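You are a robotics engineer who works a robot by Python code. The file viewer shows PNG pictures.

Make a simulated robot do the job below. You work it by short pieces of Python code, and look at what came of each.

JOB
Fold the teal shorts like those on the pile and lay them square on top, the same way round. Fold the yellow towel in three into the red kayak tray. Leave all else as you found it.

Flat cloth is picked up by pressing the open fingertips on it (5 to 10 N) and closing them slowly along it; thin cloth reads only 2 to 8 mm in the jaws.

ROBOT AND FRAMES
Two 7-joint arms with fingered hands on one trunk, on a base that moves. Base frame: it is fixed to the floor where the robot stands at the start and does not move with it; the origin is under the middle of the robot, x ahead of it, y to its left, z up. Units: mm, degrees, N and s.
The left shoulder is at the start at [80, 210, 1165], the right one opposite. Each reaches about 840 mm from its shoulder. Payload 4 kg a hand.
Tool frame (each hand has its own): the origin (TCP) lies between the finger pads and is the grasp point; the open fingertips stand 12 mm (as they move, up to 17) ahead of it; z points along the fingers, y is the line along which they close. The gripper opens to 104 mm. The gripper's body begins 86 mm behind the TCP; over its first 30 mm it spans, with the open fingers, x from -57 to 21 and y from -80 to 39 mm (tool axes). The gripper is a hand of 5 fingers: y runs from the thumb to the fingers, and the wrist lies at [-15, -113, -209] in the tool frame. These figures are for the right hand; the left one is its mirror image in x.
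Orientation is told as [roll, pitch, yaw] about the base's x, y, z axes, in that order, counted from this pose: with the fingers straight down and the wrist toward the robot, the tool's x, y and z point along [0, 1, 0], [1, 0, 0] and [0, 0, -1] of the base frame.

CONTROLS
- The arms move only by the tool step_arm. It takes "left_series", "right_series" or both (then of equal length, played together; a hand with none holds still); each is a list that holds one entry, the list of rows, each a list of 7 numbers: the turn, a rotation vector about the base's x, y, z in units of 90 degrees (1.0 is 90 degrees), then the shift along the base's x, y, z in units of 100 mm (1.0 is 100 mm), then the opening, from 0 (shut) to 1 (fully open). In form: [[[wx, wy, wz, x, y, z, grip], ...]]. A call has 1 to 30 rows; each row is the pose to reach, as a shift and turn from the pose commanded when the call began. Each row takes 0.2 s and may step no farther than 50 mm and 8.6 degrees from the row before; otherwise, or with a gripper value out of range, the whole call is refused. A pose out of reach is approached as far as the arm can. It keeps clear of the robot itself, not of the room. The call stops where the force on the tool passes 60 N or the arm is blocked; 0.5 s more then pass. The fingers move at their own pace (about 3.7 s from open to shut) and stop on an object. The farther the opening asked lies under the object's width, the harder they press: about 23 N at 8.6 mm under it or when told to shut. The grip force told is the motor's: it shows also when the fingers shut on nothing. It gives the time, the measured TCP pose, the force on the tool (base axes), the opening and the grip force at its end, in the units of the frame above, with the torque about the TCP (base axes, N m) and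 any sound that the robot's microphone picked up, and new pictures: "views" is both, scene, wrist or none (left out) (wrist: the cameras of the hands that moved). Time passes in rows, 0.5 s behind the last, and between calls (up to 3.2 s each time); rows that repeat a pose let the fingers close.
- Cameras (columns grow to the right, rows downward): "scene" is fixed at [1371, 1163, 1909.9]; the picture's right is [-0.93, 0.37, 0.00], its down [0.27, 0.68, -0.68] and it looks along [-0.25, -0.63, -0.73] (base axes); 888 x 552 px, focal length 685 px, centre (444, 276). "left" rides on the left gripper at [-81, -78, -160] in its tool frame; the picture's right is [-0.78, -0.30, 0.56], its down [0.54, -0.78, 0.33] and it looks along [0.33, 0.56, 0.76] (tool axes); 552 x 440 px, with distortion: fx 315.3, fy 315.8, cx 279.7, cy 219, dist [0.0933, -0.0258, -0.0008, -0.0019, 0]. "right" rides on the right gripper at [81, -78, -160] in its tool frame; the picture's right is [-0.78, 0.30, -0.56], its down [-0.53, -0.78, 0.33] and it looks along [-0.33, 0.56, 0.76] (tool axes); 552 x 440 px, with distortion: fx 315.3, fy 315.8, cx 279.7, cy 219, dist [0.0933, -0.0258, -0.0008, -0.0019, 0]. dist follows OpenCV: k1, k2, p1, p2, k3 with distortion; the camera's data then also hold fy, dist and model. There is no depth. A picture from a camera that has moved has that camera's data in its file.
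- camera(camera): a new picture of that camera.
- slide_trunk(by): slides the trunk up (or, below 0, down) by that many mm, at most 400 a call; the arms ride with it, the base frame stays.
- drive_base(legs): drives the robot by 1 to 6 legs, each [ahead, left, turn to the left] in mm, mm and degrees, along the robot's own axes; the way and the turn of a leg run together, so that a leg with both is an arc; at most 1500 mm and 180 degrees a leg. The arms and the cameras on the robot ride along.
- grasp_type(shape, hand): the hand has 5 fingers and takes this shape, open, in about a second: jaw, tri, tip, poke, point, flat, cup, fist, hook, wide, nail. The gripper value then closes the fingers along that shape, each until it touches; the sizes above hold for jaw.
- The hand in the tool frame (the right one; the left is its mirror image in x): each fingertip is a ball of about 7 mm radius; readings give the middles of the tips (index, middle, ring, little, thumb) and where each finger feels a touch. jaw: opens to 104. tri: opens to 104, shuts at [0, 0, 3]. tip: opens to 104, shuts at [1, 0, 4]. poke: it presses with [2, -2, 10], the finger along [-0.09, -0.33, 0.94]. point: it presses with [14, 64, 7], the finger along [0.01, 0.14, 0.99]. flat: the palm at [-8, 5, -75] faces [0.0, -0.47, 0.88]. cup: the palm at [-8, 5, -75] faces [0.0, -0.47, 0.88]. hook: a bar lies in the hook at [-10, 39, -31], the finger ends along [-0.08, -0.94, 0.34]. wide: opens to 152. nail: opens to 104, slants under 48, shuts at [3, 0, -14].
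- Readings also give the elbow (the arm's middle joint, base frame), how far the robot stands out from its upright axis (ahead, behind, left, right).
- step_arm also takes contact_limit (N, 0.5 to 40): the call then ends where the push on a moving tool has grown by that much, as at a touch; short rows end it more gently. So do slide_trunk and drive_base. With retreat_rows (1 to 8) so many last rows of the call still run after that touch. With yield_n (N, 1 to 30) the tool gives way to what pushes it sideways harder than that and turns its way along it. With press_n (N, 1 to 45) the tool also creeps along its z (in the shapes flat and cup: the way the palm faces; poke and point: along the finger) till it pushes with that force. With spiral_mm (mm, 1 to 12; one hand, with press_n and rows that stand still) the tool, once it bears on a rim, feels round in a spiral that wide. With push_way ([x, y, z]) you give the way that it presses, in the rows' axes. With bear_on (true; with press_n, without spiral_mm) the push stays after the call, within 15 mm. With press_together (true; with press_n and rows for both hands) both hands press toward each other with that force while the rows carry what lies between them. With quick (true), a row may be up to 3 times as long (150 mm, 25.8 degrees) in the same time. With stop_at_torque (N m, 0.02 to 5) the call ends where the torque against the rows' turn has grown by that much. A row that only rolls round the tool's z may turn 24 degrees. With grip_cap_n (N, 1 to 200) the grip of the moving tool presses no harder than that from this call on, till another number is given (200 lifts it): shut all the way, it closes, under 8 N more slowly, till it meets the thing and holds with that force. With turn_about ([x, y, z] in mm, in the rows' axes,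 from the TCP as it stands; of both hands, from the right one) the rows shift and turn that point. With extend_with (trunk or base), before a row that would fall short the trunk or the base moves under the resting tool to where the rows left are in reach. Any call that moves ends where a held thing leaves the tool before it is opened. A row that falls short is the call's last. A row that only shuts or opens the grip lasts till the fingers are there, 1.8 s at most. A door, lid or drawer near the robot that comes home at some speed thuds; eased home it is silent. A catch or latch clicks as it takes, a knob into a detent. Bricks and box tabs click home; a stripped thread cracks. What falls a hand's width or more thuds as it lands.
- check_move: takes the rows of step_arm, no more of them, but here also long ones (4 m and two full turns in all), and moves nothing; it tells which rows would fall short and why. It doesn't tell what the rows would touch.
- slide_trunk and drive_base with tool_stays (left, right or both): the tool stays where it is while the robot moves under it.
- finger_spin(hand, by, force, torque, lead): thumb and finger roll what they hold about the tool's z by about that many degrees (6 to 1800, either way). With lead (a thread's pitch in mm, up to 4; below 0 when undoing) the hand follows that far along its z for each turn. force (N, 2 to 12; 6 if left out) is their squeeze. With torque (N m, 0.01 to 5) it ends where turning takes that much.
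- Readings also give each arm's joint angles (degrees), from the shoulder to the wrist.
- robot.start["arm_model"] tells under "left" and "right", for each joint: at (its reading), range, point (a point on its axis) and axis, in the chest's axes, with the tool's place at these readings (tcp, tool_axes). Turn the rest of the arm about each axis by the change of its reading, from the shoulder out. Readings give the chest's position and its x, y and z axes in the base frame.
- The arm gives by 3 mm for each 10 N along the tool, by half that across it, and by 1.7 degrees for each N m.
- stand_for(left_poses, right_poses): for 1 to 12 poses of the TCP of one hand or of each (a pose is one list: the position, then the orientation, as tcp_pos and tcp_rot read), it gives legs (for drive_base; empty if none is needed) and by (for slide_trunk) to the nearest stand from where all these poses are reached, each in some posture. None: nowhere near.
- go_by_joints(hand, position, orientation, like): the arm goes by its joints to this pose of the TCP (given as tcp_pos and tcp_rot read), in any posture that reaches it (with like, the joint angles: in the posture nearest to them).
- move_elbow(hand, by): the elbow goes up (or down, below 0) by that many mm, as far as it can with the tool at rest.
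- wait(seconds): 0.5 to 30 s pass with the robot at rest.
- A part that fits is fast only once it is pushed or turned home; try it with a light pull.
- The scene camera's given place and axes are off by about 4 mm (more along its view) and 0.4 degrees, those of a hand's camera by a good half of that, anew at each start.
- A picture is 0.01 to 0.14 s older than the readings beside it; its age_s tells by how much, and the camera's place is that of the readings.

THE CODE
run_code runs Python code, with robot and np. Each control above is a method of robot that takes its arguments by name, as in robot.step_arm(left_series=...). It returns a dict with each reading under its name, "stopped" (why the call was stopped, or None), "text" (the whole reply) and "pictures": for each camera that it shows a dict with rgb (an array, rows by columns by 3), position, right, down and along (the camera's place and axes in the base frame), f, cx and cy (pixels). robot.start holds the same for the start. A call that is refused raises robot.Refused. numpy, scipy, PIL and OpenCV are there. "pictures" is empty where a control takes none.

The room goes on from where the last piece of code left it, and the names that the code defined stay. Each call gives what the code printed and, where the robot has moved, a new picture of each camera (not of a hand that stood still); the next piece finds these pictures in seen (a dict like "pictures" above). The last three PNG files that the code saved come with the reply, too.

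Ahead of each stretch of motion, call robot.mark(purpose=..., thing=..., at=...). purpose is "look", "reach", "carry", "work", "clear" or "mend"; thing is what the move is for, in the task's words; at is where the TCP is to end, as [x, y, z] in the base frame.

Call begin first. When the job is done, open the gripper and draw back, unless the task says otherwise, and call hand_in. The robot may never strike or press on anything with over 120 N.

Request:
begin()

```text
The code runs in /workdir/runs/start0.
t: 0.0
left_tcp_pos: [529.4, 79.5, 967.4]
left_tcp_rot: [0.0, 0.1, 0.0]
left_force: [0.0, 0.0, 0.0]
left_ft_torque: [0.0, 0.0, 0.0]
left_gripper_width: 103.7
left_gripper_force: 0.0
left_shape: jaw
left_fingertips: [[-6.0, 58.4, 3.0], [11.5, 58.8, 3.3], [28.1, 60.8, 0.1], [43.0, 57.4, -19.3], [-0.4, -59.4, 1.4]]
left_joint angles: [-48.4, 49.7, 39.9, 100.5, -35.1, -97.4, -9.1]
left_elbow: [216.0, 38.0, 959.0]
right_tcp_pos: [380.8, -282.1, 920.3]
right_tcp_rot: [0.0, 0.1, 0.0]
right_force: [0.0, 0.0, 0.0]
right_ft_torque: [0.0, 0.0, 0.0]
right_gripper_width: 103.7
right_gripper_force: 0.1
right_shape: jaw
right_fingertips: [[5.6, 58.8, 2.3], [-10.9, 59.1, 3.9], [-27.3, 59.0, 0.5], [-43.0, 57.2, -19.2], [0.2, -59.6, 1.3]]
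right_joint angles: [85.4, 34.0, -70.2, 132.1, 36.2, -98.4, 12.8]
right_elbow: [74.0, -373.0, 912.0]
trunk travel left (down, up): [-540.0, 300.0]
robot x, y, heading: [1.9, 1.8, 0.0]
stands out: [600.0, 270.0, 300.0, 440.0]
chest position: [2.3, -1.3, 1164.6]
chest axes: [[1.0, 0.0, -0.002], [0.0, 1.0, 0.0011], [0.002, -0.0011, 1.0]]
at 0 s; pictures: scene, right, left
```

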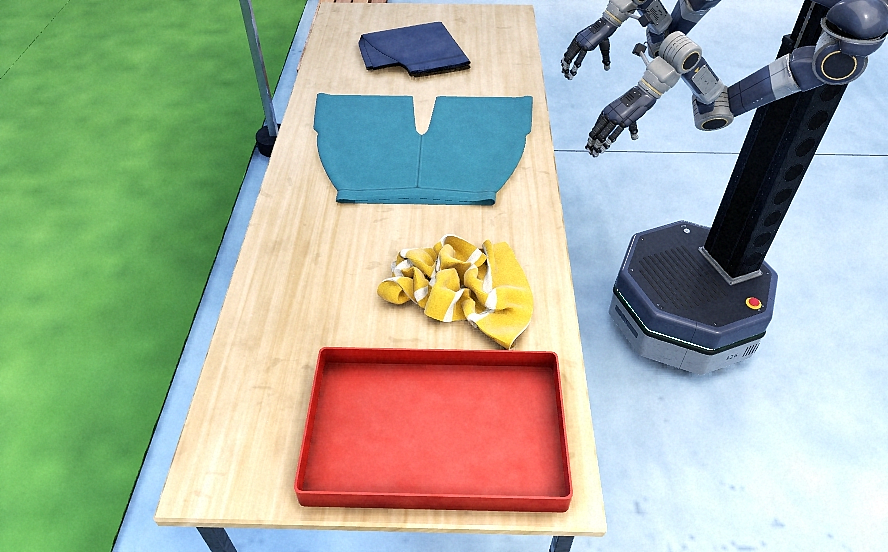

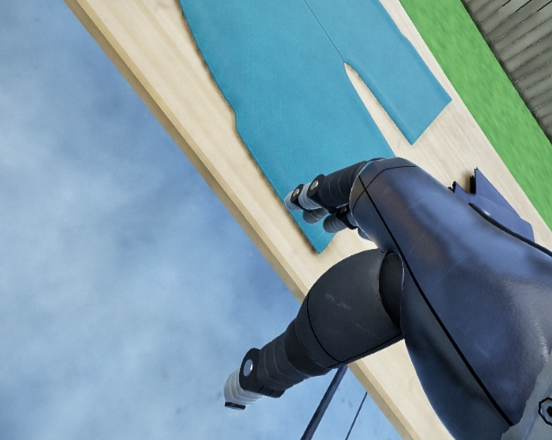

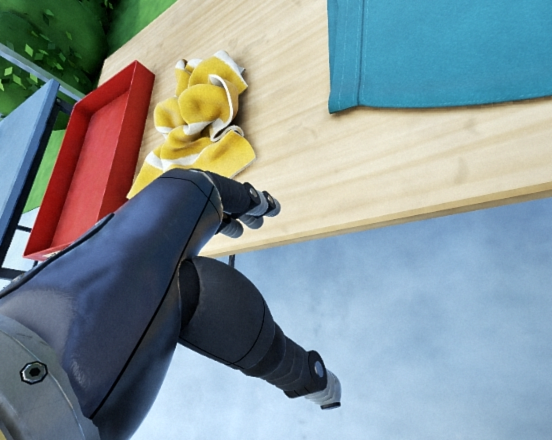

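```python
import numpy as np, cv2, json
from PIL import Image
S=robot.start
print(S.keys())
for k,v in S['pictures'].items():
    print(k,{a:b for a,b in v.items() if a!='rgb'}, v['rgb'].shape)
print(S['arm_model'])
def save(img,name,scale=1,box=None):
    im=Image.fromarray(img)
    if box: im=im.crop(box)
    if scale!=1: im=im.resize((int(im.width*scale),int(im.height*scale)),Image.LANCZOS)
    im.save(name)
sc=S['pictures']['scene']['rgb']
save(sc,'a.png',6,(335,5,495,95))
save(sc,'b.png',4,(290,80,560,220))
save(sc,'c.png',5,(360,215,560,365))
```

```text
dict_keys(['stopped', 'text', 't', 'left_tcp_pos', 'left_tcp_rot', 'left_force', 'left_ft_torque', 'left_gripper_width', 'left_gripper_force', 'left_shape', 'left_fingertips', 'left_joint angles', 'left_elbow', 'right_tcp_pos', 'right_tcp_rot', 'right_force', 'right_ft_torque', 'right_gripper_width', 'right_gripper_force', 'right_shape', 'right_fingertips', 'right_joint angles', 'right_elbow', 'trunk travel left (down, up)', 'robot x, y, heading', 'stands out', 'chest position', 'chest axes', 'pictures', 'arm_model'])
scene {'position': array([1371. , 1163. , 1909.9]), 'right': array([-0.9306,  0.366 ,  0.    ]), 'down': array([ 0.2683,  0.6822, -0.6801]), 'along': array([-0.2489, -0.6329, -0.7331]), 'f': 685.3, 'cx': 444.0, 'cy': 276.0, 'age_s': 0.098} (552, 888, 3)
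right {'position': array([ 303.8, -200.8, 1079.1]), 'right': array([ 0.2975, -0.7758,  0.5565]), 'down': array([-0.777 , -0.5354, -0.331 ]), 'along': array([ 0.5547, -0.3339, -0.7621]), 'f': 315.3, 'cx': 279.7, 'cy': 219.0, 'fy': 315.8, 'dist': array([ 0.0933, -0.0258, -0.0008, -0.0019,  0.    ]), 'model': 'radial', 'age_s': 0.099} (440, 552, 3)
left {'position': array([ 452.3,   -1.4, 1128.2]), 'right': array([-0.2958, -0.7756, -0.5577]), 'down': array([-0.7774,  0.5346, -0.3312]), 'along': array([ 0.555 ,  0.3356, -0.7611]), 'f': 315.3, 'cx': 279.7, 'cy': 219.0, 'fy': 315.8, 'dist': array([ 0.0933, -0.0258, -0.0008, -0.0019,  0.    ]), 'model': 'radial', 'age_s': 0.094} (440, 552, 3)
{'left': {'at': [-48.44, 49.72, 39.85, 100.45, -35.13, -97.44, -9.06], 'range': [[-107.0, 107.0], [-66.0, 124.0], [-147.0, 147.0], [2.0, 147.0], [-164.0, 164.0], [-115.0, 115.0], [-172.0, 172.0]], 'point': [[77.5, 211.4, 70.0], [77.7, 211.3, 0.0], [123.3, 159.8, -58.0], [213.7, 38.7, -205.2], [268.2, 64.8, -128.0], [411.5, 96.9, 13.7], [453.7, 96.8, -42.1]], 'axis': [[-0.002, 0.0011, 1.0], [-0.7483, -0.6634, -0.0008], [-0.5074, 0.5716, 0.6448], [-0.3006, -0.8187, 0.4892], [-0.7021, -0.1572, -0.6945], [0.1256, -0.9874, 0.0965], [-0.6041, 0.0011, 0.7969]], 'slides': [False, False, False, False, False, False, False], 'tcp': [525.5, 81.6, -195.2], 'tool_axes': [[0.0, 1.0, -0.0014], [1.0, 0.0, 0.0029], [0.0029, -0.0014, -1.0]]}, 'right': {'at': [85.41, 33.96, -70.18, 132.06, 36.21, -98.38, 12.83], 'range': [[-107.0, 107.0], [-66.0, 124.0], [-147.0, 147.0], [2.0, 147.0], [-164.0, 164.0], [-115.0, 115.0], [-172.0, 172.0]], 'point': [[77.5, -208.6, 70.5], [77.7, -208.7, 0.5], [81.8, -258.9, -74.1], [72.4, -371.9, -252.0], [124.3, -339.6, -175.3], [263.3, -294.4, -33.0], [305.5, -294.6, -88.8]], 'axis':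 [[0.002, -0.0011, -1.0], [-0.9968, -0.08, -0.0019], [0.0464, -0.5578, -0.8287], [-0.2766, -0.8043, 0.5259], [0.6815, 0.2216, 0.6974], [0.177, -0.9747, 0.1367], [0.6032, -0.0023, -0.7976]], 'slides': [False, False, False, False, False, False, False], 'tcp': [377.1, -280.0, -242.1], 'tool_axes': [[0.0001, 1.0, -0.0028], [1.0, -0.0001, 0.0018], [0.0018, -0.0028, -1.0]]}}
at 0 s; pictures: a.png, b.png, c.png
```

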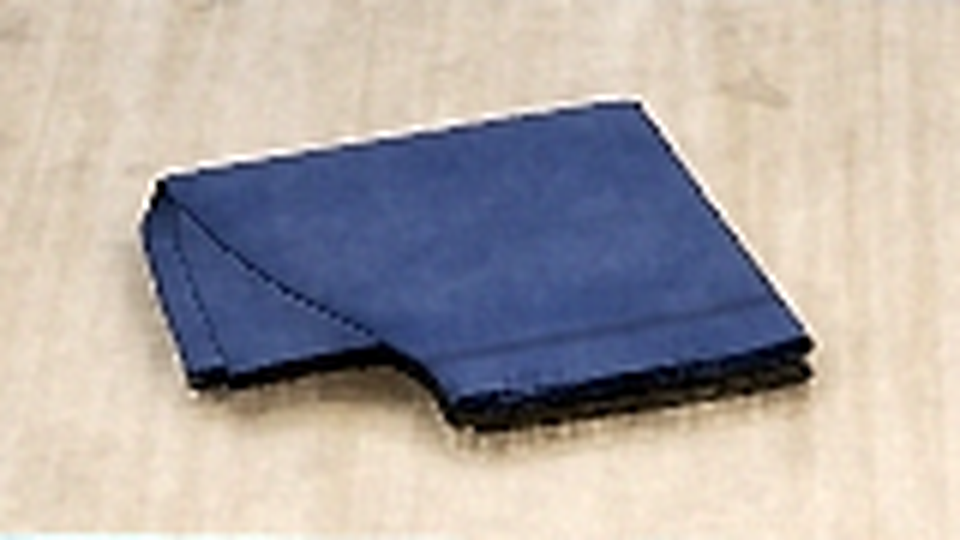

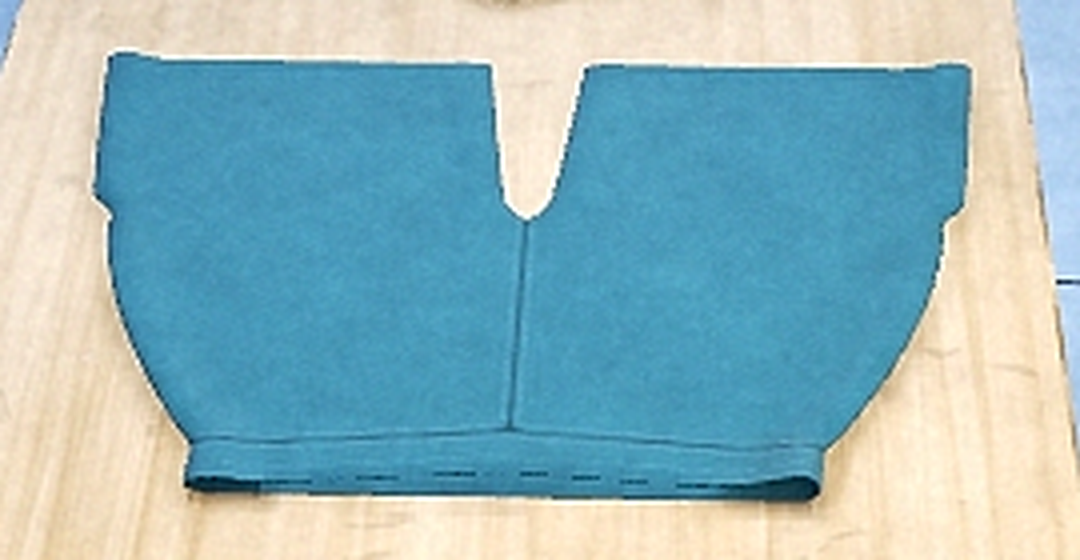

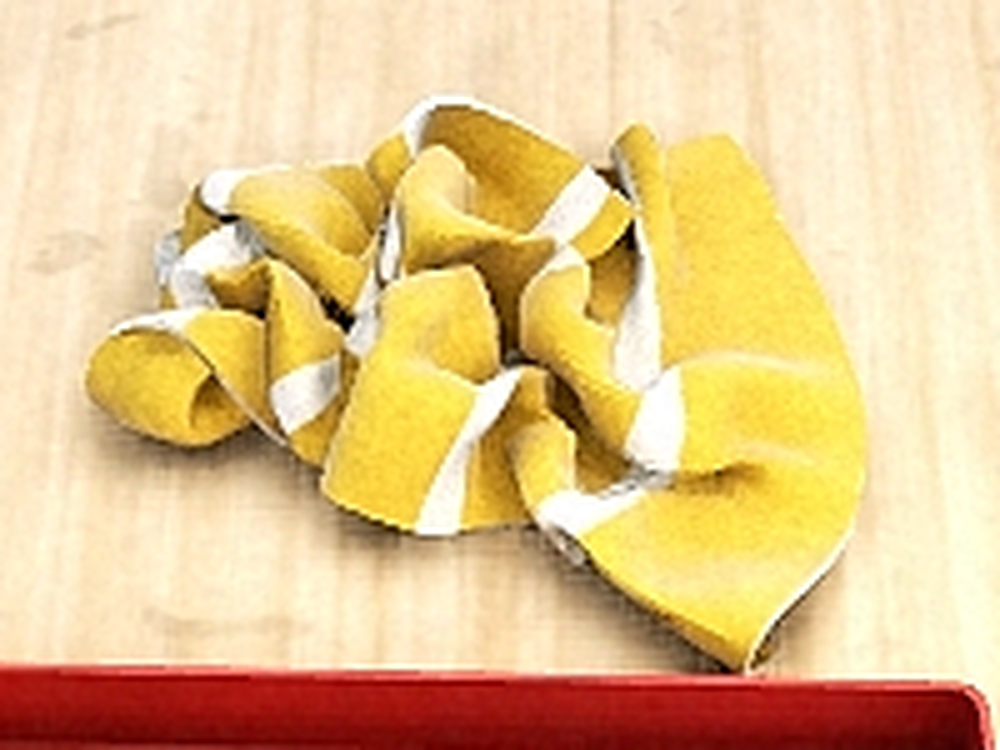

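```python
def ray(cam,u,v):
    if 'dist' in cam:
        K=np.array([[cam['f'],0,cam['cx']],[0,cam['fy'],cam['cy']],[0,0,1]])
        p=cv2.undistortPoints(np.array([[[u,v]]],float),K,np.array(cam['dist']))[0,0]
    else: p=[(u-cam['cx'])/cam['f'],(v-cam['cy'])/cam['f']]
    d=np.array(cam['along'])+p[0]*np.array(cam['right'])+p[1]*np.array(cam['down'])
    return np.array(cam['position'],float),d/np.linalg.norm(d)
def onz(cam,u,v,z):
    o,d=ray(cam,u,v); return o+d*(z-o[2])/d[2]
def proj(cam,P):
    P=np.asarray(P,float); q=P-np.array(cam['position'])
    Z=q@np.array(cam['along']); x=q@np.array(cam['right'])/Z; y=q@np.array(cam['down'])/Z
    if 'dist' in cam:
        k1,k2,p1,p2,k3=cam['dist']; r2=x*x+y*y; r2c=np.minimum(r2,2.0)
        f=1+k1*r2c+k2*r2c**2
        xd=x*f+2*p1*x*y+p2*(r2+2*x*x); yd=y*f+p1*(r2+2*y*y)+2*p2*x*y
        u=cam['f']*xd+cam['cx']; v=cam['fy']*yd+cam['cy']
    else: u=cam['f']*x+cam['cx']; v=cam['f']*y+cam['cy']
    u=np.where(Z>0,u,-1e4); v=np.where(Z>0,v,-1e4)
    return np.stack([u,v],-1)
def tri(*obs):
    A=np.zeros((3,3));b=np.zeros(3);R=[]
    for cam,u,v in obs:
        o,d=ray(cam,u,v);M=np.eye(3)-np.outer(d,d);A+=M;b+=M@o;R.append((o,M))
    p=np.linalg.solve(A,b);return p.round(1),[round(float(np.linalg.norm(M@(p-o))),1) for o,M in R]
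P0=S['pictures'];sc0,r0,l0=P0['scene'],P0['right'],P0['left']
print(tri((sc0,494.5,204),(l0,329,113)))
print(tri((sc0,532.5,97),(r0,319,253)))
print(tri((sc0,421.5,134.5),(r0,345,63)))
print(tri((sc0,317.5,94),(r0,452,99)))
print(tri((sc0,412.5,96.5),(r0,412,144)))
print(tri((sc0,530.5,131.5),(r0,236,128)))
save(r0['rgb'],'a.png',2);save(l0['rgb'],'b.png',2)
```

```text
(array([791.2,  18.9, 798. ]), [4.5, 4.5])
(array([ 491.5, -377.7,  799.9]), [9.0, 9.0])
(array([ 856.4, -325.6,  798.1]), [9.0, 9.0])
(array([1072.1, -617.9,  805. ]), [9.4, 9.4])
(array([ 815. , -511. ,  799.8]), [9.4, 9.4])
(array([ 574.4, -223.7,  798.3]), [7.1, 7.1])
at 0 s; pictures: a.png, b.png
```

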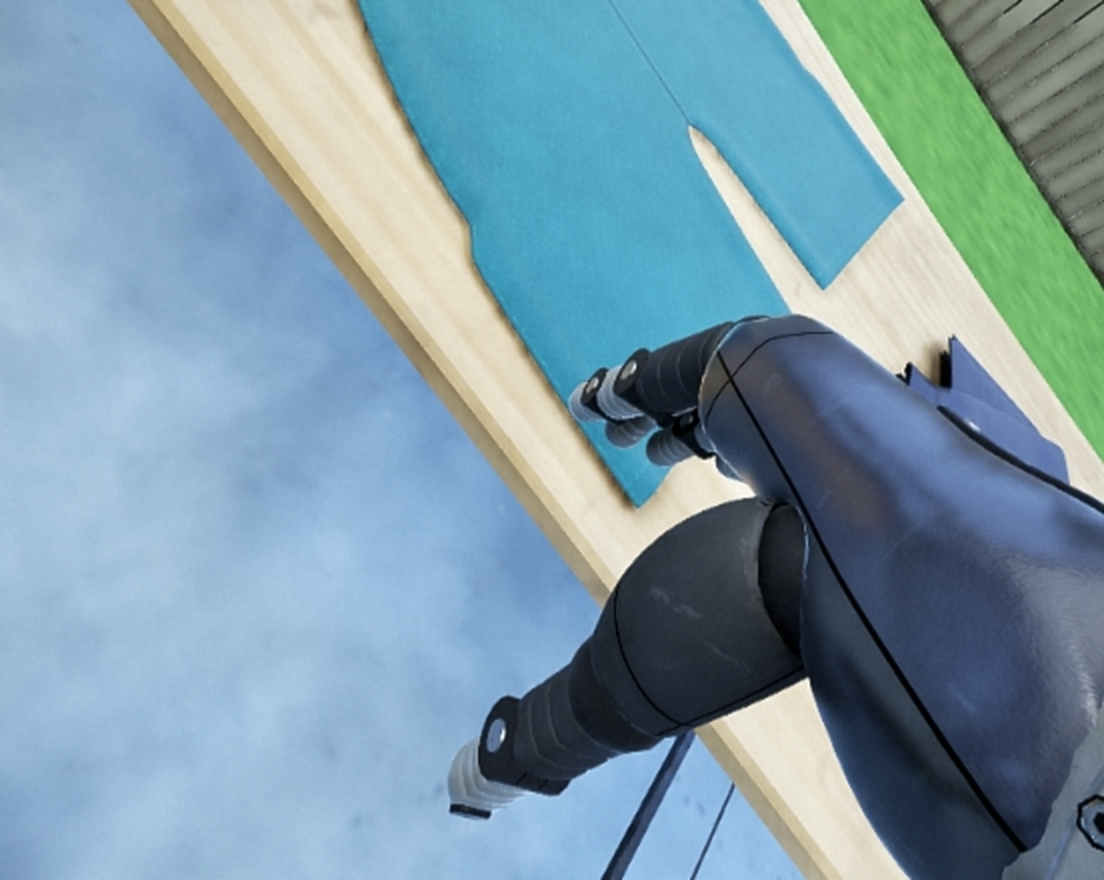

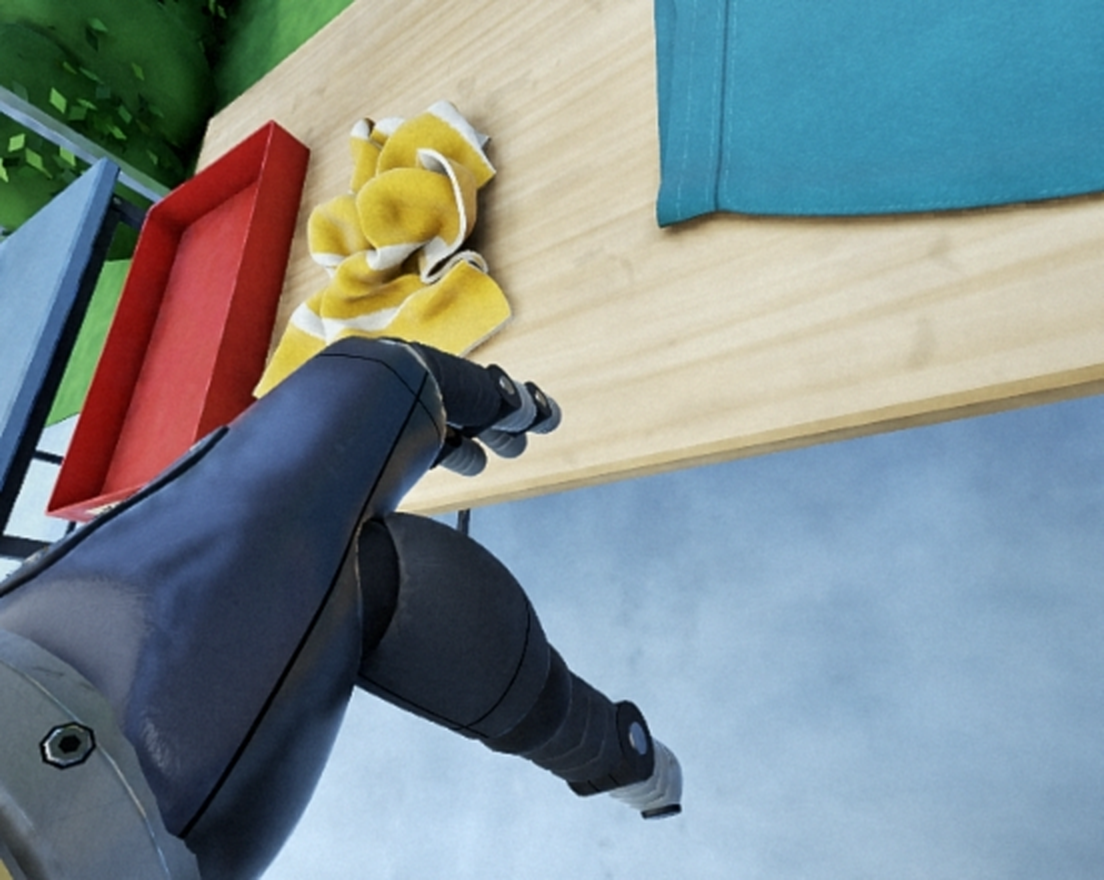

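```python
ZT=795
for nm,(u,v) in dict(nearL=(606,531),farL=(155.5,518),nearR=(532.5,5),farR=(319,2.5)).items(): print(nm,onz(sc0,u,v,ZT).round(0))
a=onz(sc0,606,531,ZT);b=onz(sc0,532.5,5,ZT);d=a-b;print(np.degrees(np.arctan2(d[1],d[0]))-90,np.linalg.norm(d))
a=onz(sc0,155.5,518,ZT);b=onz(sc0,319,2.5,ZT);d=a-b;print(np.degrees(np.arctan2(d[1],d[0]))-90,np.linalg.norm(d))
```

```text
nearL [954. 832. 795.]
farL [1643.  537.  795.]
nearR [ 230. -892.  795.]
farR [  921. -1184.   795.]
-22.784572107533435 1869.874932237646
-22.750605821844502 1866.793897921181
at 0 s; pictures: none, as the robot has not moved
```

```python
TH=np.radians(-22.8)
RT=np.array([[np.cos(TH),-np.sin(TH),0],[np.sin(TH),np.cos(TH),0],[0,0,1]])
def B(p): return RT@np.array(p,float)     # table->base
def T(p): return RT.T@np.array(p,float)   # base->table
def top(cam,xr,yr,z,s=1.0,grid=50,name=None,marks=()):
    # picture: up = +X', left = +Y'
    H=int((xr[1]-xr[0])*s);W=int((yr[1]-yr[0])*s)
    X=xr[1]-np.arange(H)/s;Y=yr[1]-np.arange(W)/s
    XX,YY=np.meshgrid(X,Y,indexing='ij')
    P=np.stack([XX,YY,np.full_like(XX,z)],-1)@RT.T
    uv=proj(cam,P).astype(np.float32)
    im=cv2.remap(cam['rgb'],uv[...,0],uv[...,1],cv2.INTER_CUBIC)
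    if grid:
        o=im.copy()
        for x in range(int(np.ceil(xr[0]/grid)*grid),int(xr[1]),grid):
            r=int((xr[1]-x)*s);cv2.line(o,(0,r),(W,r),(255,255,255),1)
        for y in range(int(np.ceil(yr[0]/grid)*grid),int(yr[1]),grid):
            c=int((yr[1]-y)*s);cv2.line(o,(c,0),(c,H),(255,255,255),1)
        im=cv2.addWeighted(im,0.75,o,0.25,0)
        for x in range(int(np.ceil(xr[0]/grid)*grid),int(xr[1]),grid):
            r=int((xr[1]-x)*s);cv2.putText(im,str(x),(2,r-2),0,0.38,(0,0,0),1)
        for y in range(int(np.ceil(yr[0]/grid)*grid),int(yr[1]),grid):
            c=int((yr[1]-y)*s);cv2.putText(im,str(y),(c-14,10),0,0.38,(0,0,0),1)
    for m in marks:
        cv2.circle(im,(int((yr[1]-m[1])*s),int((xr[1]-m[0])*s)),3,(255,0,255),-1)
    if name: Image.fromarray(im).save(name)
    return im
top(sc0,(500,1350),(-780,1180),ZT,0.8,100,'a.png')
top(sc0,(650,1200),(-680,-200),ZT+15,2,50,'b.png')
top(sc0,(540,1320),(-260,400),ZT+3,1.4,50,'c.png');
```

```text
at 0 s; pictures: a.png, b.png, c.png
```

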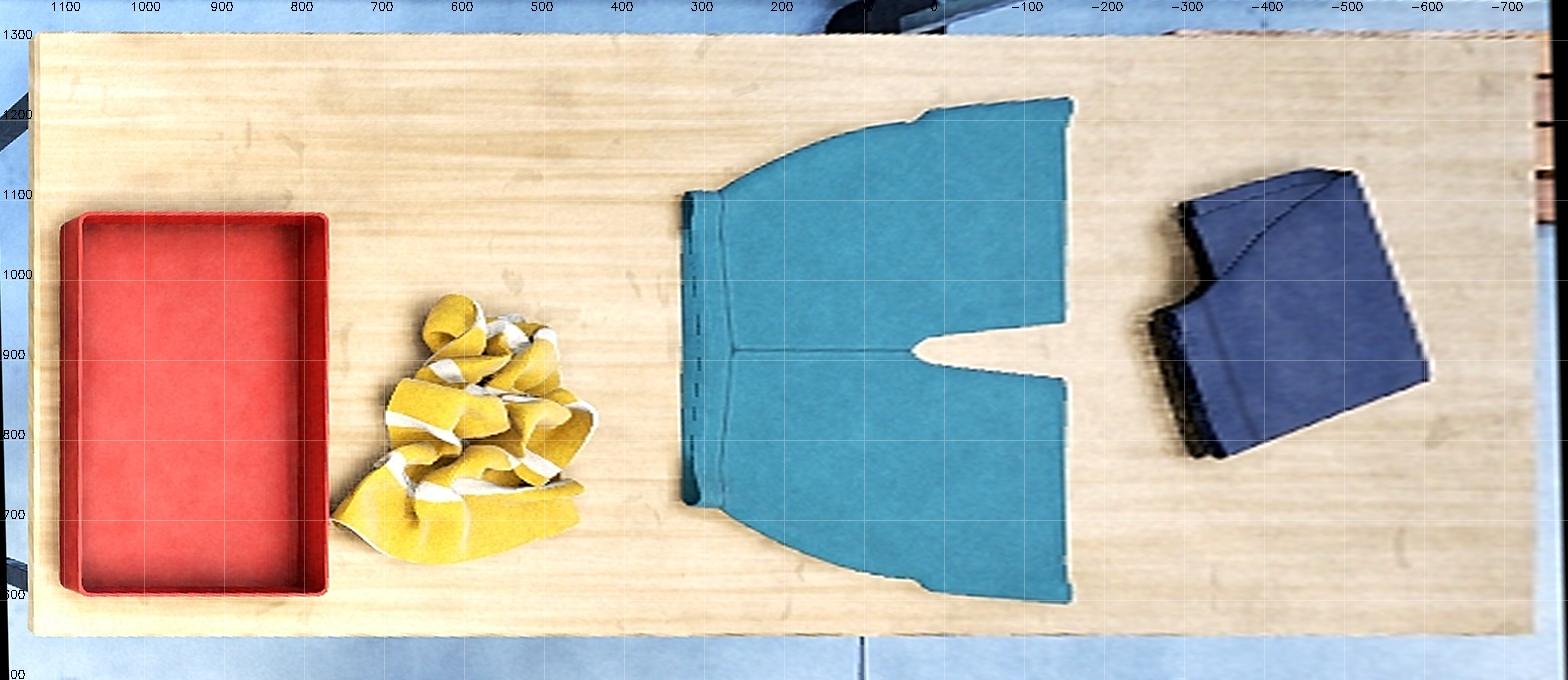

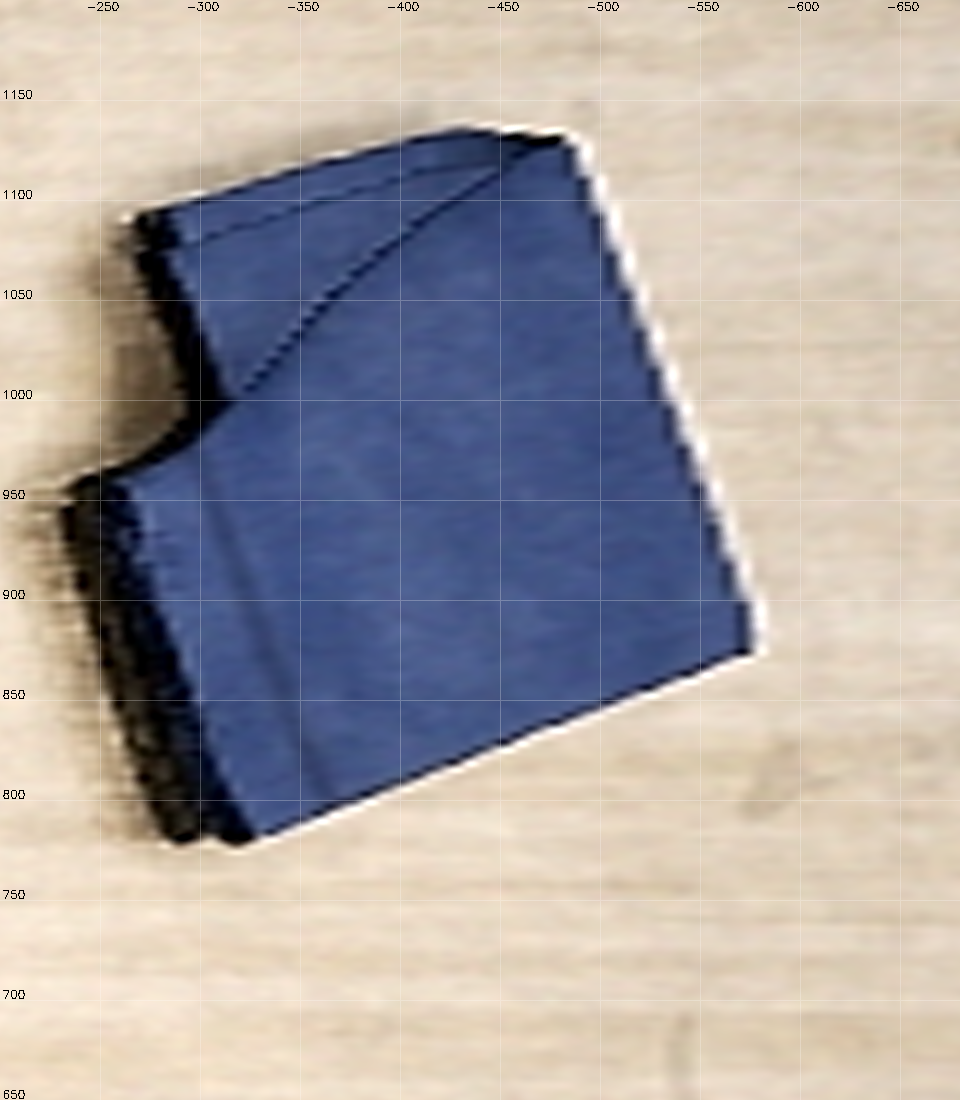

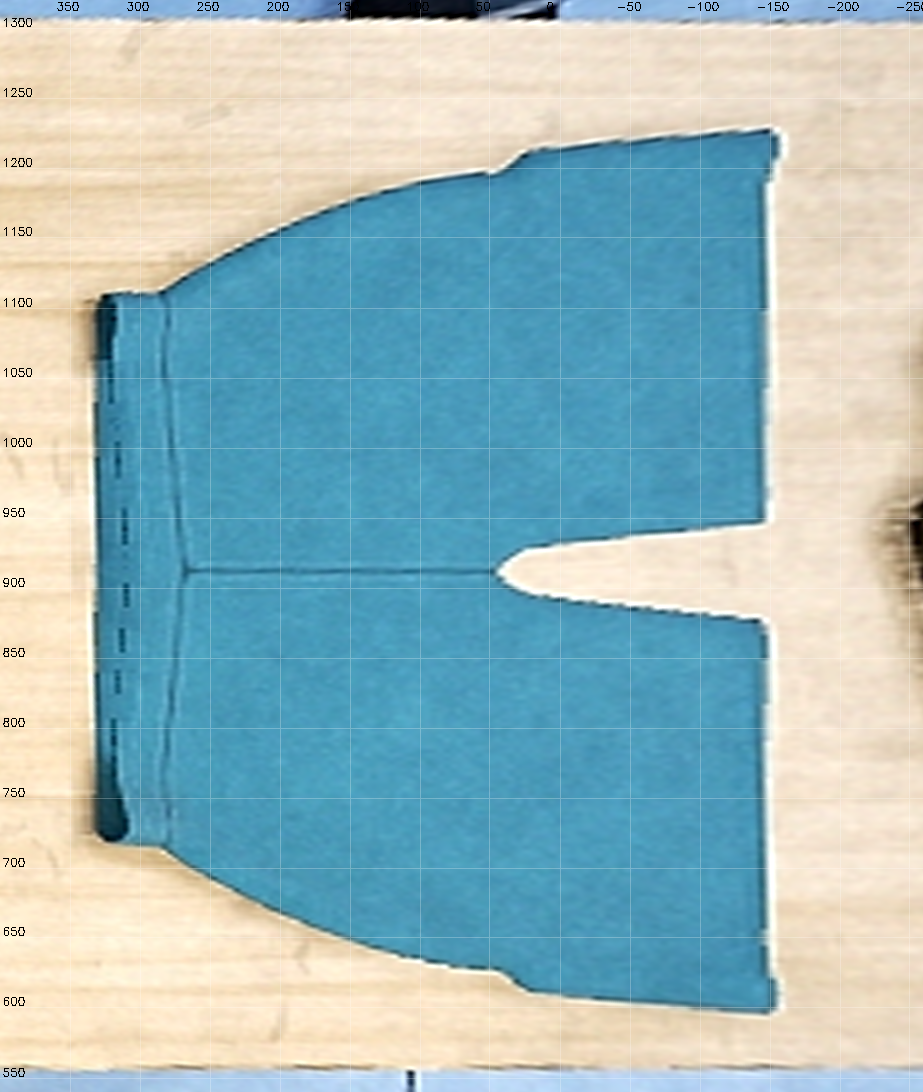

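```python
im=sc0['rgb'].copy()
im=cv2.resize(im[0:400,540:888],None,fx=3,fy=3,interpolation=cv2.INTER_CUBIC)
def pp(p): 
    u,v=proj(sc0,p);return int((u-540+0.5)*3),int((v+0.5)*3)
for z in (0,300,800,1165):
    cv2.circle(im,pp([0,0,z]),4,(255,0,0),-1)
cv2.line(im,pp([0,0,0]),pp([0,0,1300]),(255,0,0),1)
for x in (-200,-100,100,200,300): cv2.circle(im,pp([x,0,300]),3,(0,255,0),-1)
for side,sg in (('left',1),('right',1)):
    tcp=np.array(S[side+'_tcp_pos'])
    for t in S[side+'_fingertips']:
        cv2.circle(im,pp(tcp+np.array([t[1],t[0],-t[2]])),2,(255,255,0),-1)
Image.fromarray(im).save('a.png')
A=top(sc0,(540,1320),(-260,800),ZT+3,1,50)
Bq=top(r0,(540,1320),(-260,800),ZT+3,1,50)
C=top(l0,(540,1320),(-260,800),ZT+3,1,50)
Image.fromarray((A*0.5+Bq*0.5).astype(np.uint8)).save('b.png')
Image.fromarray((A*0.5+C*0.5).astype(np.uint8)).save('c.png')
```

```text
at 0 s; pictures: a.png, b.png, c.png
```

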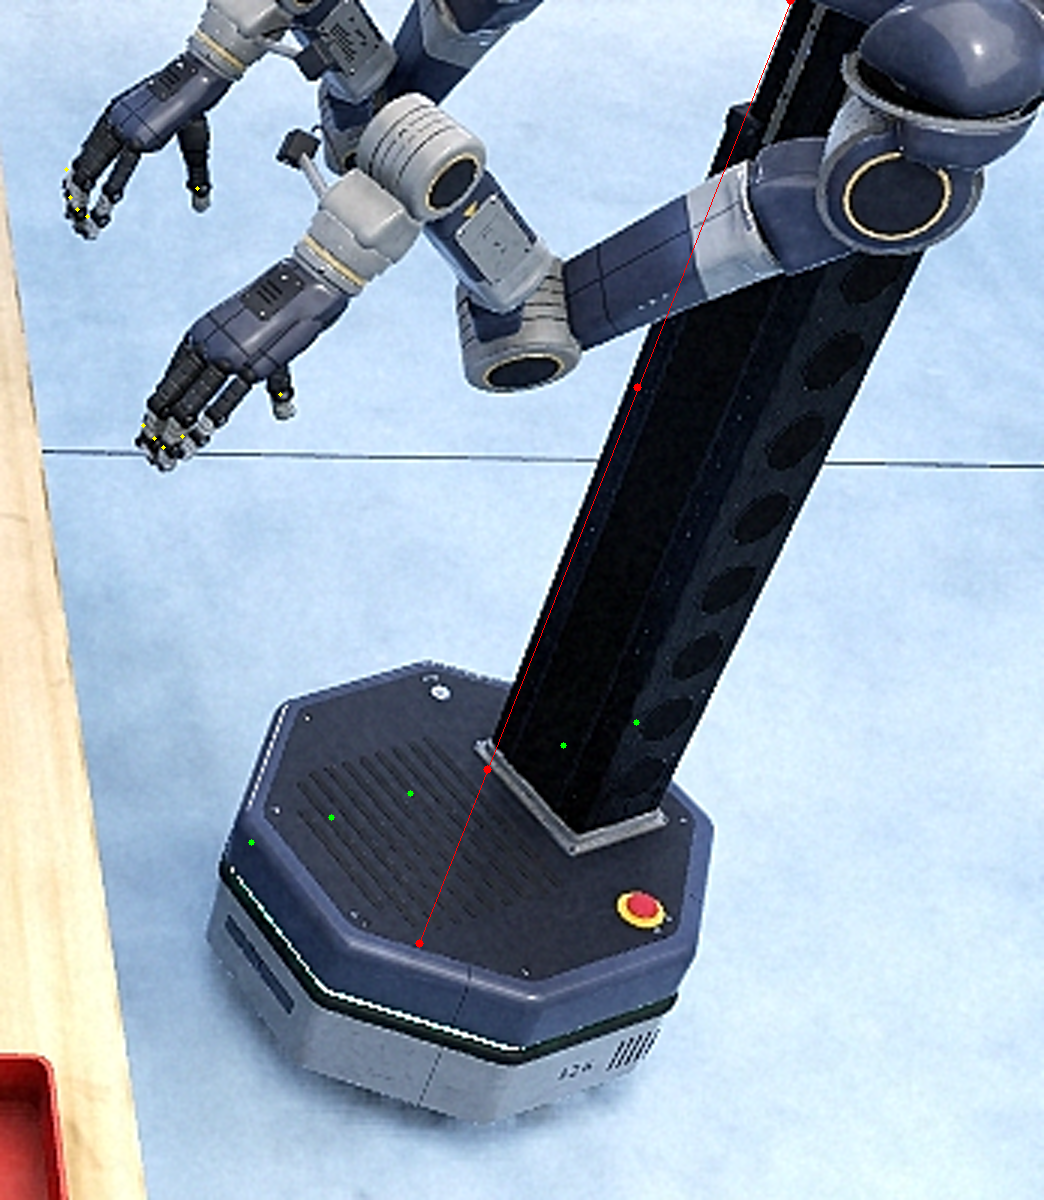

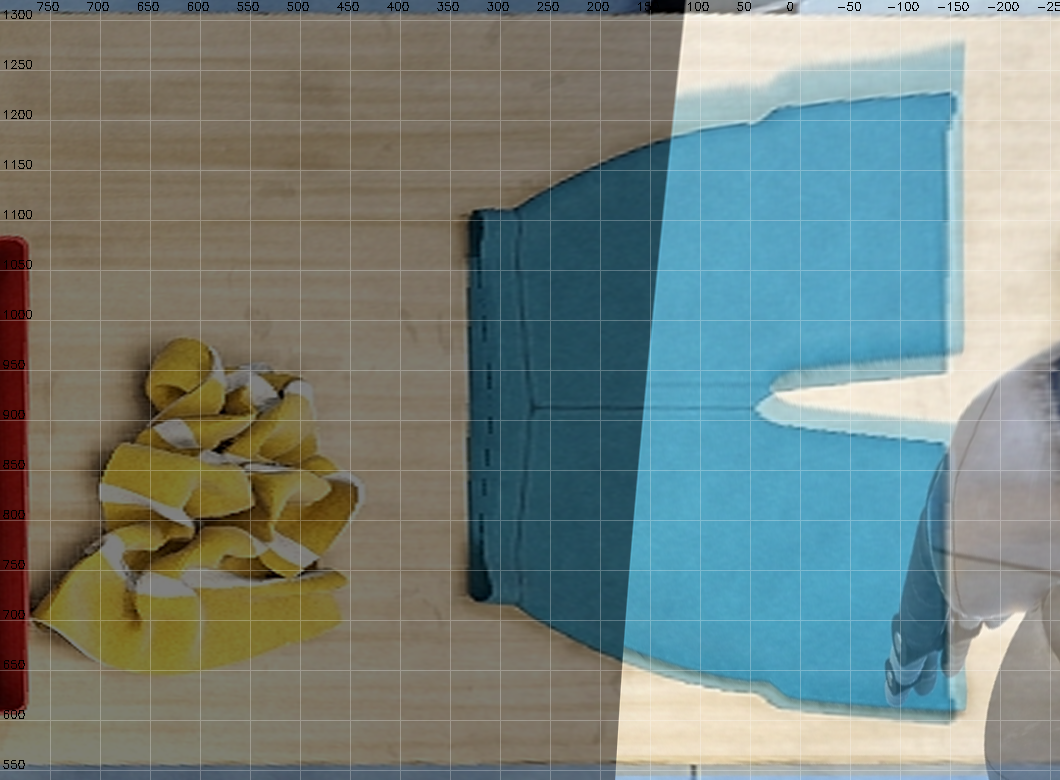

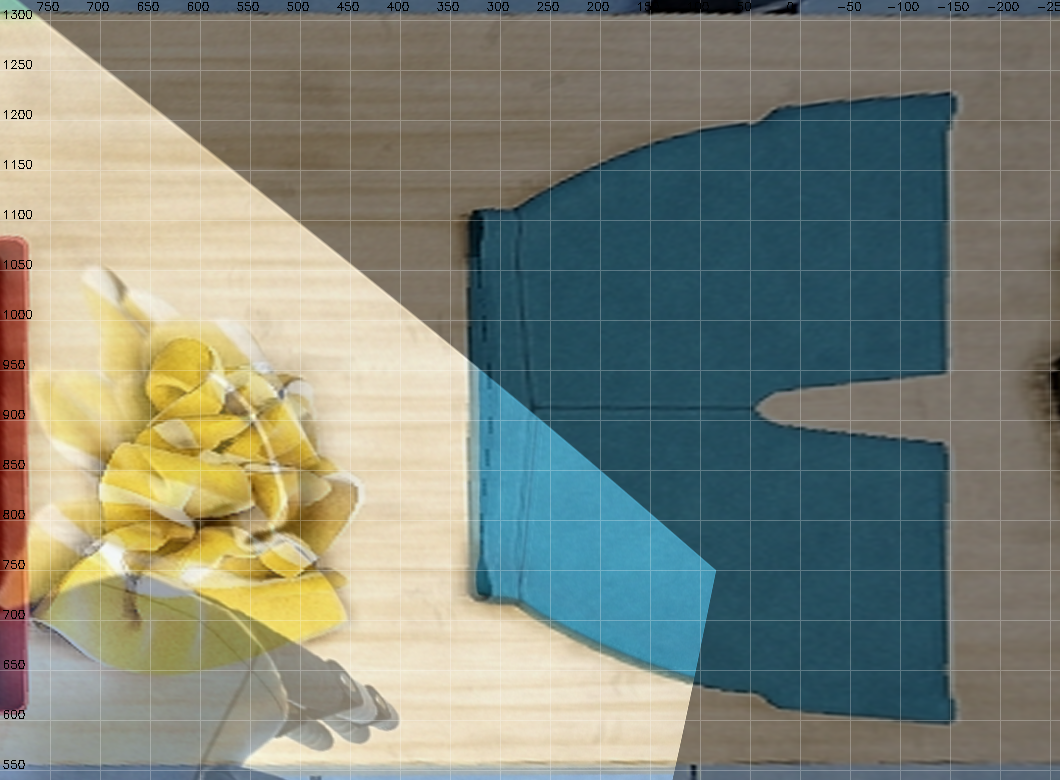

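```python
from scipy.spatial.transform import Rotation as Rot
from scipy.optimize import least_squares
def zoomgrid(img,pts,r=10,s=12,name='a.png'):
    tiles=[]
    for (u,v) in pts:
        M=np.array([[1/s,0,u-r],[0,1/s,v-r]],float)
        t=cv2.warpAffine(img,M,(2*r*s,2*r*s),flags=cv2.INTER_CUBIC|cv2.WARP_INVERSE_MAP)
        cv2.drawMarker(t,(r*s,r*s),(255,0,255),cv2.MARKER_CROSS,14,1)
        cv2.putText(t,f'{u},{v}',(3,14),0,0.5,(255,0,0),1);tiles.append(t)
    while len(tiles)%5: tiles.append(np.zeros_like(tiles[0]))
    Image.fromarray(np.vstack([np.hstack(tiles[i:i+5]) for i in range(0,len(tiles),5)])).save(name)
zoomgrid(sc0['rgb'],[(494.5,204),(532.5,97),(421.5,134.5),(317.5,94),(412.5,96.5),(530.5,131.5),(495.5,192),(634,135.5),(606.5,66.5),(313.5,127.5)],name='a.png')
zoomgrid(r0['rgb'],[(319,253),(345,63),(452,99),(412,144),(236,128),(407,37)],name='b.png')
zoomgrid(l0['rgb'],[(329,113),(358,105)],name='c.png')
```

```text
at 0 s; pictures: a.png, b.png, c.png
```

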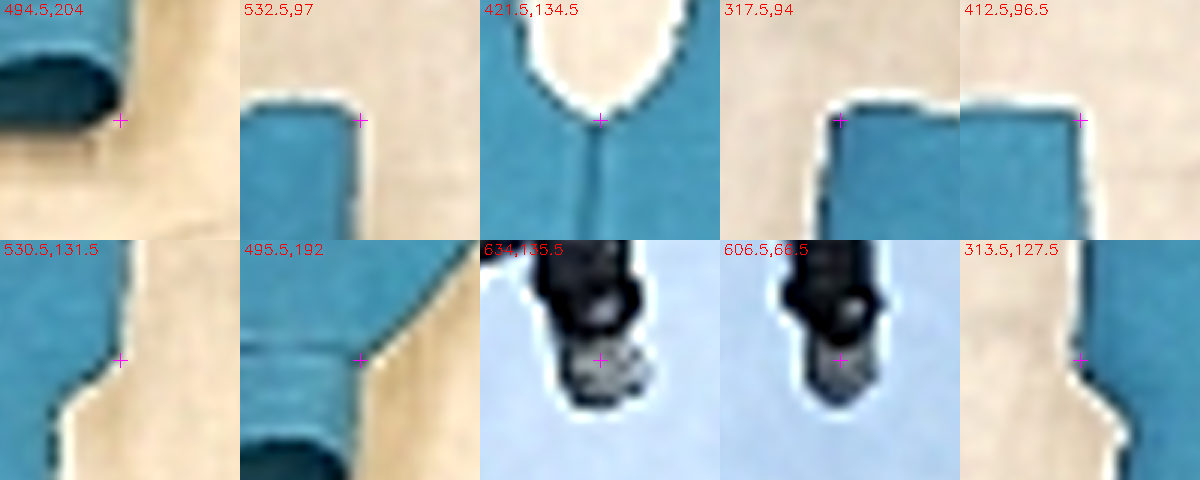

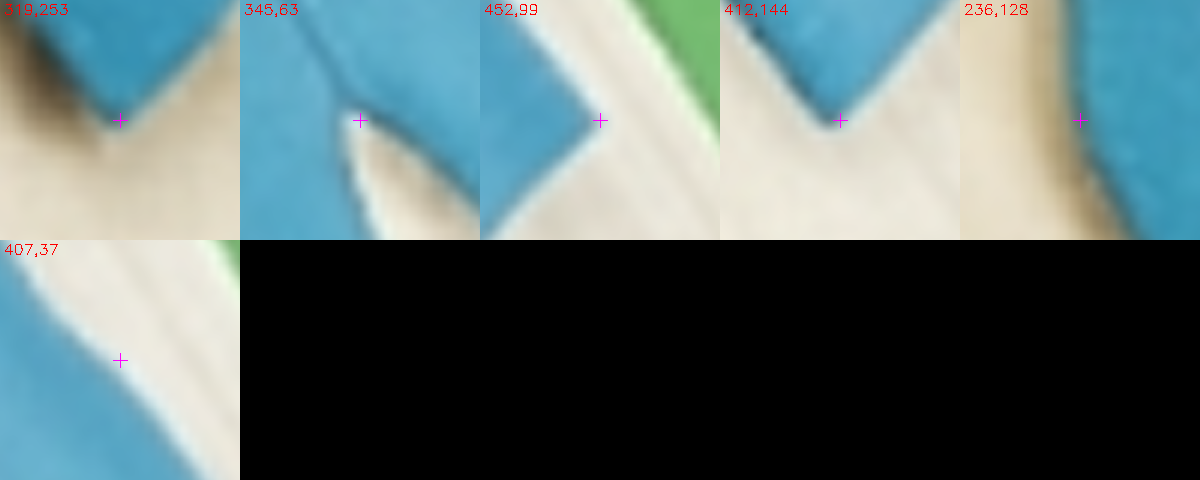

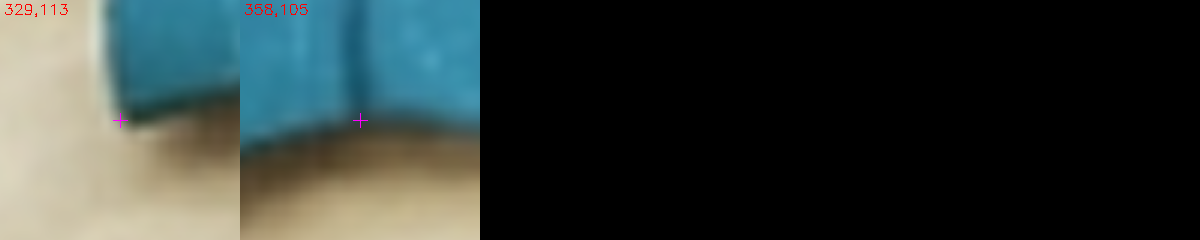

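```python
def adj(cam,p):
    # p: rotation (deg, camera axes right/down/along), shift (mm, camera axes)
    M=np.array([cam['right'],cam['down'],cam['along']],float).T
    U,_,Vt=np.linalg.svd(M);M=U@Vt
    M2=M@Rot.from_rotvec(np.radians(p[:3])).as_matrix()
    c=dict(cam);c['position']=np.array(cam['position'])+M@np.array(p[3:6]);c['right'],c['down'],c['along']=M2.T
    return c
# observations: list of (z offset over table, sigma_z, [(camname,cam,u,v)])
OBS=[(8,4,[('scene',sc0,494.5,202.8),('left',l0,329,113)]),
 (8,4,[('scene',sc0,495.3,191.5),('left',l0,358,105)]),
 (8,4,[('scene',sc0,532.2,96.8),('right',r0,318.5,253.7)]),
 (3,2,[('scene',sc0,421.2,134.5),('right',r0,344,62)]),
 (8,4,[('scene',sc0,317,93.8),('right',r0,452,99)]),
 (4,2,[('scene',sc0,412.3,95.5),('right',r0,411.3,144.8)]),
 (6,4,[('scene',sc0,530.3,131.5),('right',r0,236.3,130)])]
def tip(side,i,R=S):
    t=R[side+'_fingertips'][i];return np.array(R[side+'_tcp_pos'])+np.array([t[1],t[0],-t[2]])
KNOWN=[(tip('left',4),'scene',sc0,634.2,136.3),(tip('right',4),'scene',sc0,606.5,67.5)]
def bundle(zprior=(795,30)):
    idx={'scene':0,'left':6,'right':12}
    def f(x):
        r=list(x[0:3]/0.4)+list(x[3:6]/np.array([4,4,8]))
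        for o in (6,12): r+=list(x[o:o+3]/0.25)+list(x[o+3:o+6]/2.5)
        r.append((x[18]-zprior[0])/zprior[1])
        for i,(dz,sz,ob) in enumerate(OBS):
            P=x[19+3*i:22+3*i];r.append((P[2]-x[18]-dz)/sz)
            for n,c,u,v in ob: r+=list((proj(adj(c,x[idx[n]:idx[n]+6]),P)-[u,v])/0.8)
        for P,n,c,u,v in KNOWN: r+=list((proj(adj(c,x[idx[n]:idx[n]+6]),P)-[u,v])/1.0)
        return np.array(r)
    x0=np.concatenate([np.zeros(18),[795]]+[onz(ob[0][1],ob[0][2],ob[0][3],798) for _,_,ob in OBS])
    s=least_squares(f,x0);x=s.x
    print('cost',s.cost,'n',len(s.fun));print(x[:18].reshape(3,6).round(2),x[18])
    return {n:x[o:o+6] for n,o in idx.items()},x[18],x[19:].reshape(-1,3)
CAL,zt,PP=bundle()
print(np.array([T(p) for p in PP]).round(1))
def C(name,pics=None): 
    return adj((pics or seen)[name],CAL[name])
s0=adj(sc0,CAL['scene'])
for nm,(u,v) in dict(nearL=(606,531),farL=(155.5,518),nearR=(532.5,5),farR=(319,2.5)).items(): print(nm,T(onz(s0,u,v,zt)).round(0))
```

```text
cost 2.882280258920186 n 58
[[ 0.34 -0.06 -0.17 -0.11 -0.84 -0.69]
 [ 0.16  0.04 -0.03  0.28 -1.94 -0.81]
 [-0.05 -0.15 -0.04 -1.09  0.07  0.37]] 799.6282738904657
[[ 722.   317.6  807.9]
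 [ 716.8  277.   807.4]
 [ 599.5 -160.4  807.1]
 [ 916.    30.5  802.9]
 [1231.7 -157.3  808.3]
 [ 950.7 -159.5  803.7]
 [ 614.8   10.6  804.4]]
nearL [ 557. 1130.  800.]
farL [1306. 1127.  800.]
nearR [ 560. -763.  800.]
farR [1318. -761.  800.]
at 0 s; pictures: none, as the robot has not moved
```

```python
ZT=800.0
AM=S['arm_model']
R0=np.array([[0,1,0],[1,0,0],[0,0,-1]],float).T   # columns = tool axes at rpy 0
def Rrpy(rpy): return Rot.from_euler('xyz',rpy,degrees=True).as_matrix()@R0
def rpy_of(Rm): return Rot.from_matrix(Rm@R0.T).as_euler('xyz',degrees=True)
def Rz(a): return Rot.from_euler('z',a,degrees=True).as_matrix()
def Rx(a): return Rot.from_euler('x',a,degrees=True).as_matrix()
def Ry(a): return Rot.from_euler('y',a,degrees=True).as_matrix()
def ori(yaw=0,fwd=0,side=0):
    # table-frame tool orientation; fwd>0 tips the fingers toward tool +y; side>0 tips them toward tool +x
    return Rz(yaw)@Ry(-fwd)@Rx(side)@R0
def fk(side,q):
    m=AM[side];Rm=np.eye(3);t=np.zeros(3);pts=[]
    for i in range(7):
        p=np.array(m['point'][i]);a=np.array(m['axis'][i]);a=a/np.linalg.norm(a)
        pts.append(Rm@p+t)
        r=Rot.from_rotvec(a*np.radians(q[i]-m['at'][i])).as_matrix()
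        t=t+Rm@(p-r@p);Rm=Rm@r
    return Rm@np.array(m['tcp'])+t,Rm@np.array(m['tool_axes']).T,np.array(pts)
def ik(side,pT,RmT,stand,q0=None,wq=0.02):
    # stand=(X',Y',heading in table frame,chest z)
    Rc=Rz(stand[2]);c=np.array([stand[0],stand[1],stand[3]])
    p=Rc.T@(np.array(pT)-c);Rm=Rc.T@RmT
    rg=np.array(AM[side]['range']);q0=np.array(AM[side]['at'] if q0 is None else q0,float)
    def f(q,w):
        a,b,_=fk(side,q);return np.concatenate([a-p,np.degrees(Rot.from_matrix(b@Rm.T).as_rotvec())*4,w*(q-q0)])
    s=least_squares(f,np.clip(q0,rg[:,0]+3,rg[:,1]-3),bounds=(rg[:,0]+2,rg[:,1]-2),args=(wq,))
    a,b,pts=fk(side,s.x)
    return s.x,np.linalg.norm(s.fun[:6]),pts@Rc.T+c
print(np.abs(Rrpy([0,0.1,0])-np.array(AM['left']['tool_axes']).T).max())
def show(side,p,Rm,stand,q0=None):
    q,e,pts=ik(side,p,Rm,stand,q0);print(side,np.round(p),stand,'err %.1f'%e,q.round(0),'elbow',pts[3].round(0));return q
for st in [(150,80,0,1165),(200,80,0,1165)]:
    ql=show('left',(740,285,812),ori(),st);qr=show('right',(625,-122,812),ori(),st)
for st in [(450,80,0,1165),(480,80,0,1165),(450,80,10,1165),(450,80,0,1100)]:
    show('left',(1090,285,820),ori(),st,ql);show('right',(1205,-122,820),ori(),st,qr)
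print('second pick')
for st in [(450,0,30,1165),(450,-100,30,1165),(430,-150,40,1165),(450,50,20,1165)]:
    show('left',(940,45,815),ori(-90),st,ql);show('left',(940,45,815),ori(90),st,ql);show('right',(1170,45,815),ori(90),st,qr)
```

```text
0.004645328365898309
left [740 285 812] (150, 80, 0, 1165) err 0.0 [-32.  38.  51.  83. -16. -72. -22.] elbow [367. 186. 920.]
right [ 625 -122  812] (150, 80, 0, 1165) err 0.0 [ 65.  27. -80. 108.  14. -77.  23.] elbow [ 266. -258.  897.]
left [740 285 812] (200, 80, 0, 1165) err 0.0 [-39.  29.  54.  95. -12. -76. -20.] elbow [374. 193. 898.]
right [ 625 -122  812] (200, 80, 0, 1165) err 0.0 [ 75.  -2. -72. 118.   0. -80.  -4.] elbow [ 255. -116.  866.]
left [1090  285  820] (450, 80, 0, 1165) err 0.0 [-25.  46.  48.  70. -20. -68. -21.] elbow [709. 189. 948.]
right [1205 -122  820] (450, 80, 0, 1165) err 0.1 [  9.  68. -41.  23.  33. -49.   8.] elbow [ 794. -182. 1037.]
left [1090  285  820] (480, 80, 0, 1165) err 0.0 [-29.  42.  50.  78. -18. -71. -22.] elbow [716. 186. 932.]
right [1205 -122  820] (480, 80, 0, 1165) err 0.0 [ 15.  61. -44.  40.  29. -55.  14.] elbow [ 800. -208. 1006.]
left [1090  285  820] (450, 80, 10, 1165) err 0.0 [-31.  52.  44.  58. -23. -63. -18.] elbow [697. 209. 968.]
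right [1205 -122  820] (450, 80, 10, 1165) err 0.0 [ 27.  59. -43.  42.  29. -56.  12.] elbow [ 799. -199. 1001.]
left [1090  285  820] (450, 80, 0, 1100) err 0.0 [-25.  52.  45.  74. -23. -77. -22.] elbow [729. 184. 904.]
right [1205 -122  820] (450, 80, 0, 1100) err 0.0 [ 11.  71. -41.  30.  32. -58.  10.] elbow [ 799. -194.  988.]
second pick
left [940  45 815] (450, 0, 30, 1165) err 0.0 [-47.  63.  40.  32.   2. -91. -93.] elbow [ 656.  132. 1014.]
left [940  45 815] (450, 0, 30, 1165) err 5.6 [-60.  75.  18.   4. -50. -96. 120.] elbow [ 654.   74. 1067.]
right [1170   45  815] (450, 0, 30, 1165) err 0.1 [ 27.  67. -25.  19.  60. -79. -84.] elbow [ 892. -135. 1034.]
left [940  45 815] (450, -100, 30, 1165) err 0.0 [ -37.   62.   40.   34.    2.  -98. -101.] elbow [ 666.   77. 1011.]
left [940  45 815] (450, -100, 30, 1165) err 0.0 [-57.  61.  26.  32. -58. -99. 101.] elbow [ 632.   -3. 1003.]
right [1170   45  815] (450, -100, 30, 1165) err 5.6 [ 13.  74. -19.   4.  56. -69. -83.] elbow [ 896. -167. 1067.]
left [940  45 815] (430, -150, 40, 1165) err 18.7 [ -32.   75.   49.    4.  -12.  -84. -106.] elbow [ 640.   84. 1078.]
left [940  45 815] (430, -150, 40, 1165) err 3.1 [-53.  74.  16.   4. -52. -87. 107.] elbow [ 629.  -10. 1067.]
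right [1170   45  815] (430, -150, 40, 1165) err 8.2 [ 22.  74. -19.   4.  56. -68. -82.] elbow [ 896. -177. 1067.]
left [940  45 815] (450, 50, 20, 1165) err 0.0 [-47.  56.  38.  46.   7. -93. -86.] elbow [657. 154. 983.]
left [940  45 815] (450, 50, 20, 1165) err 2.9 [ -57.   74.   20.    4.  -49. -100.  126.] elbow [ 675.  100. 1067.]
right [1170   45  815] (450, 50, 20, 1165) err 7.8 [ 16.  74. -19.   4.  57. -76. -93.] elbow [ 878. -105. 1068.]
at 0 s; pictures: none, as the robot has not moved
```

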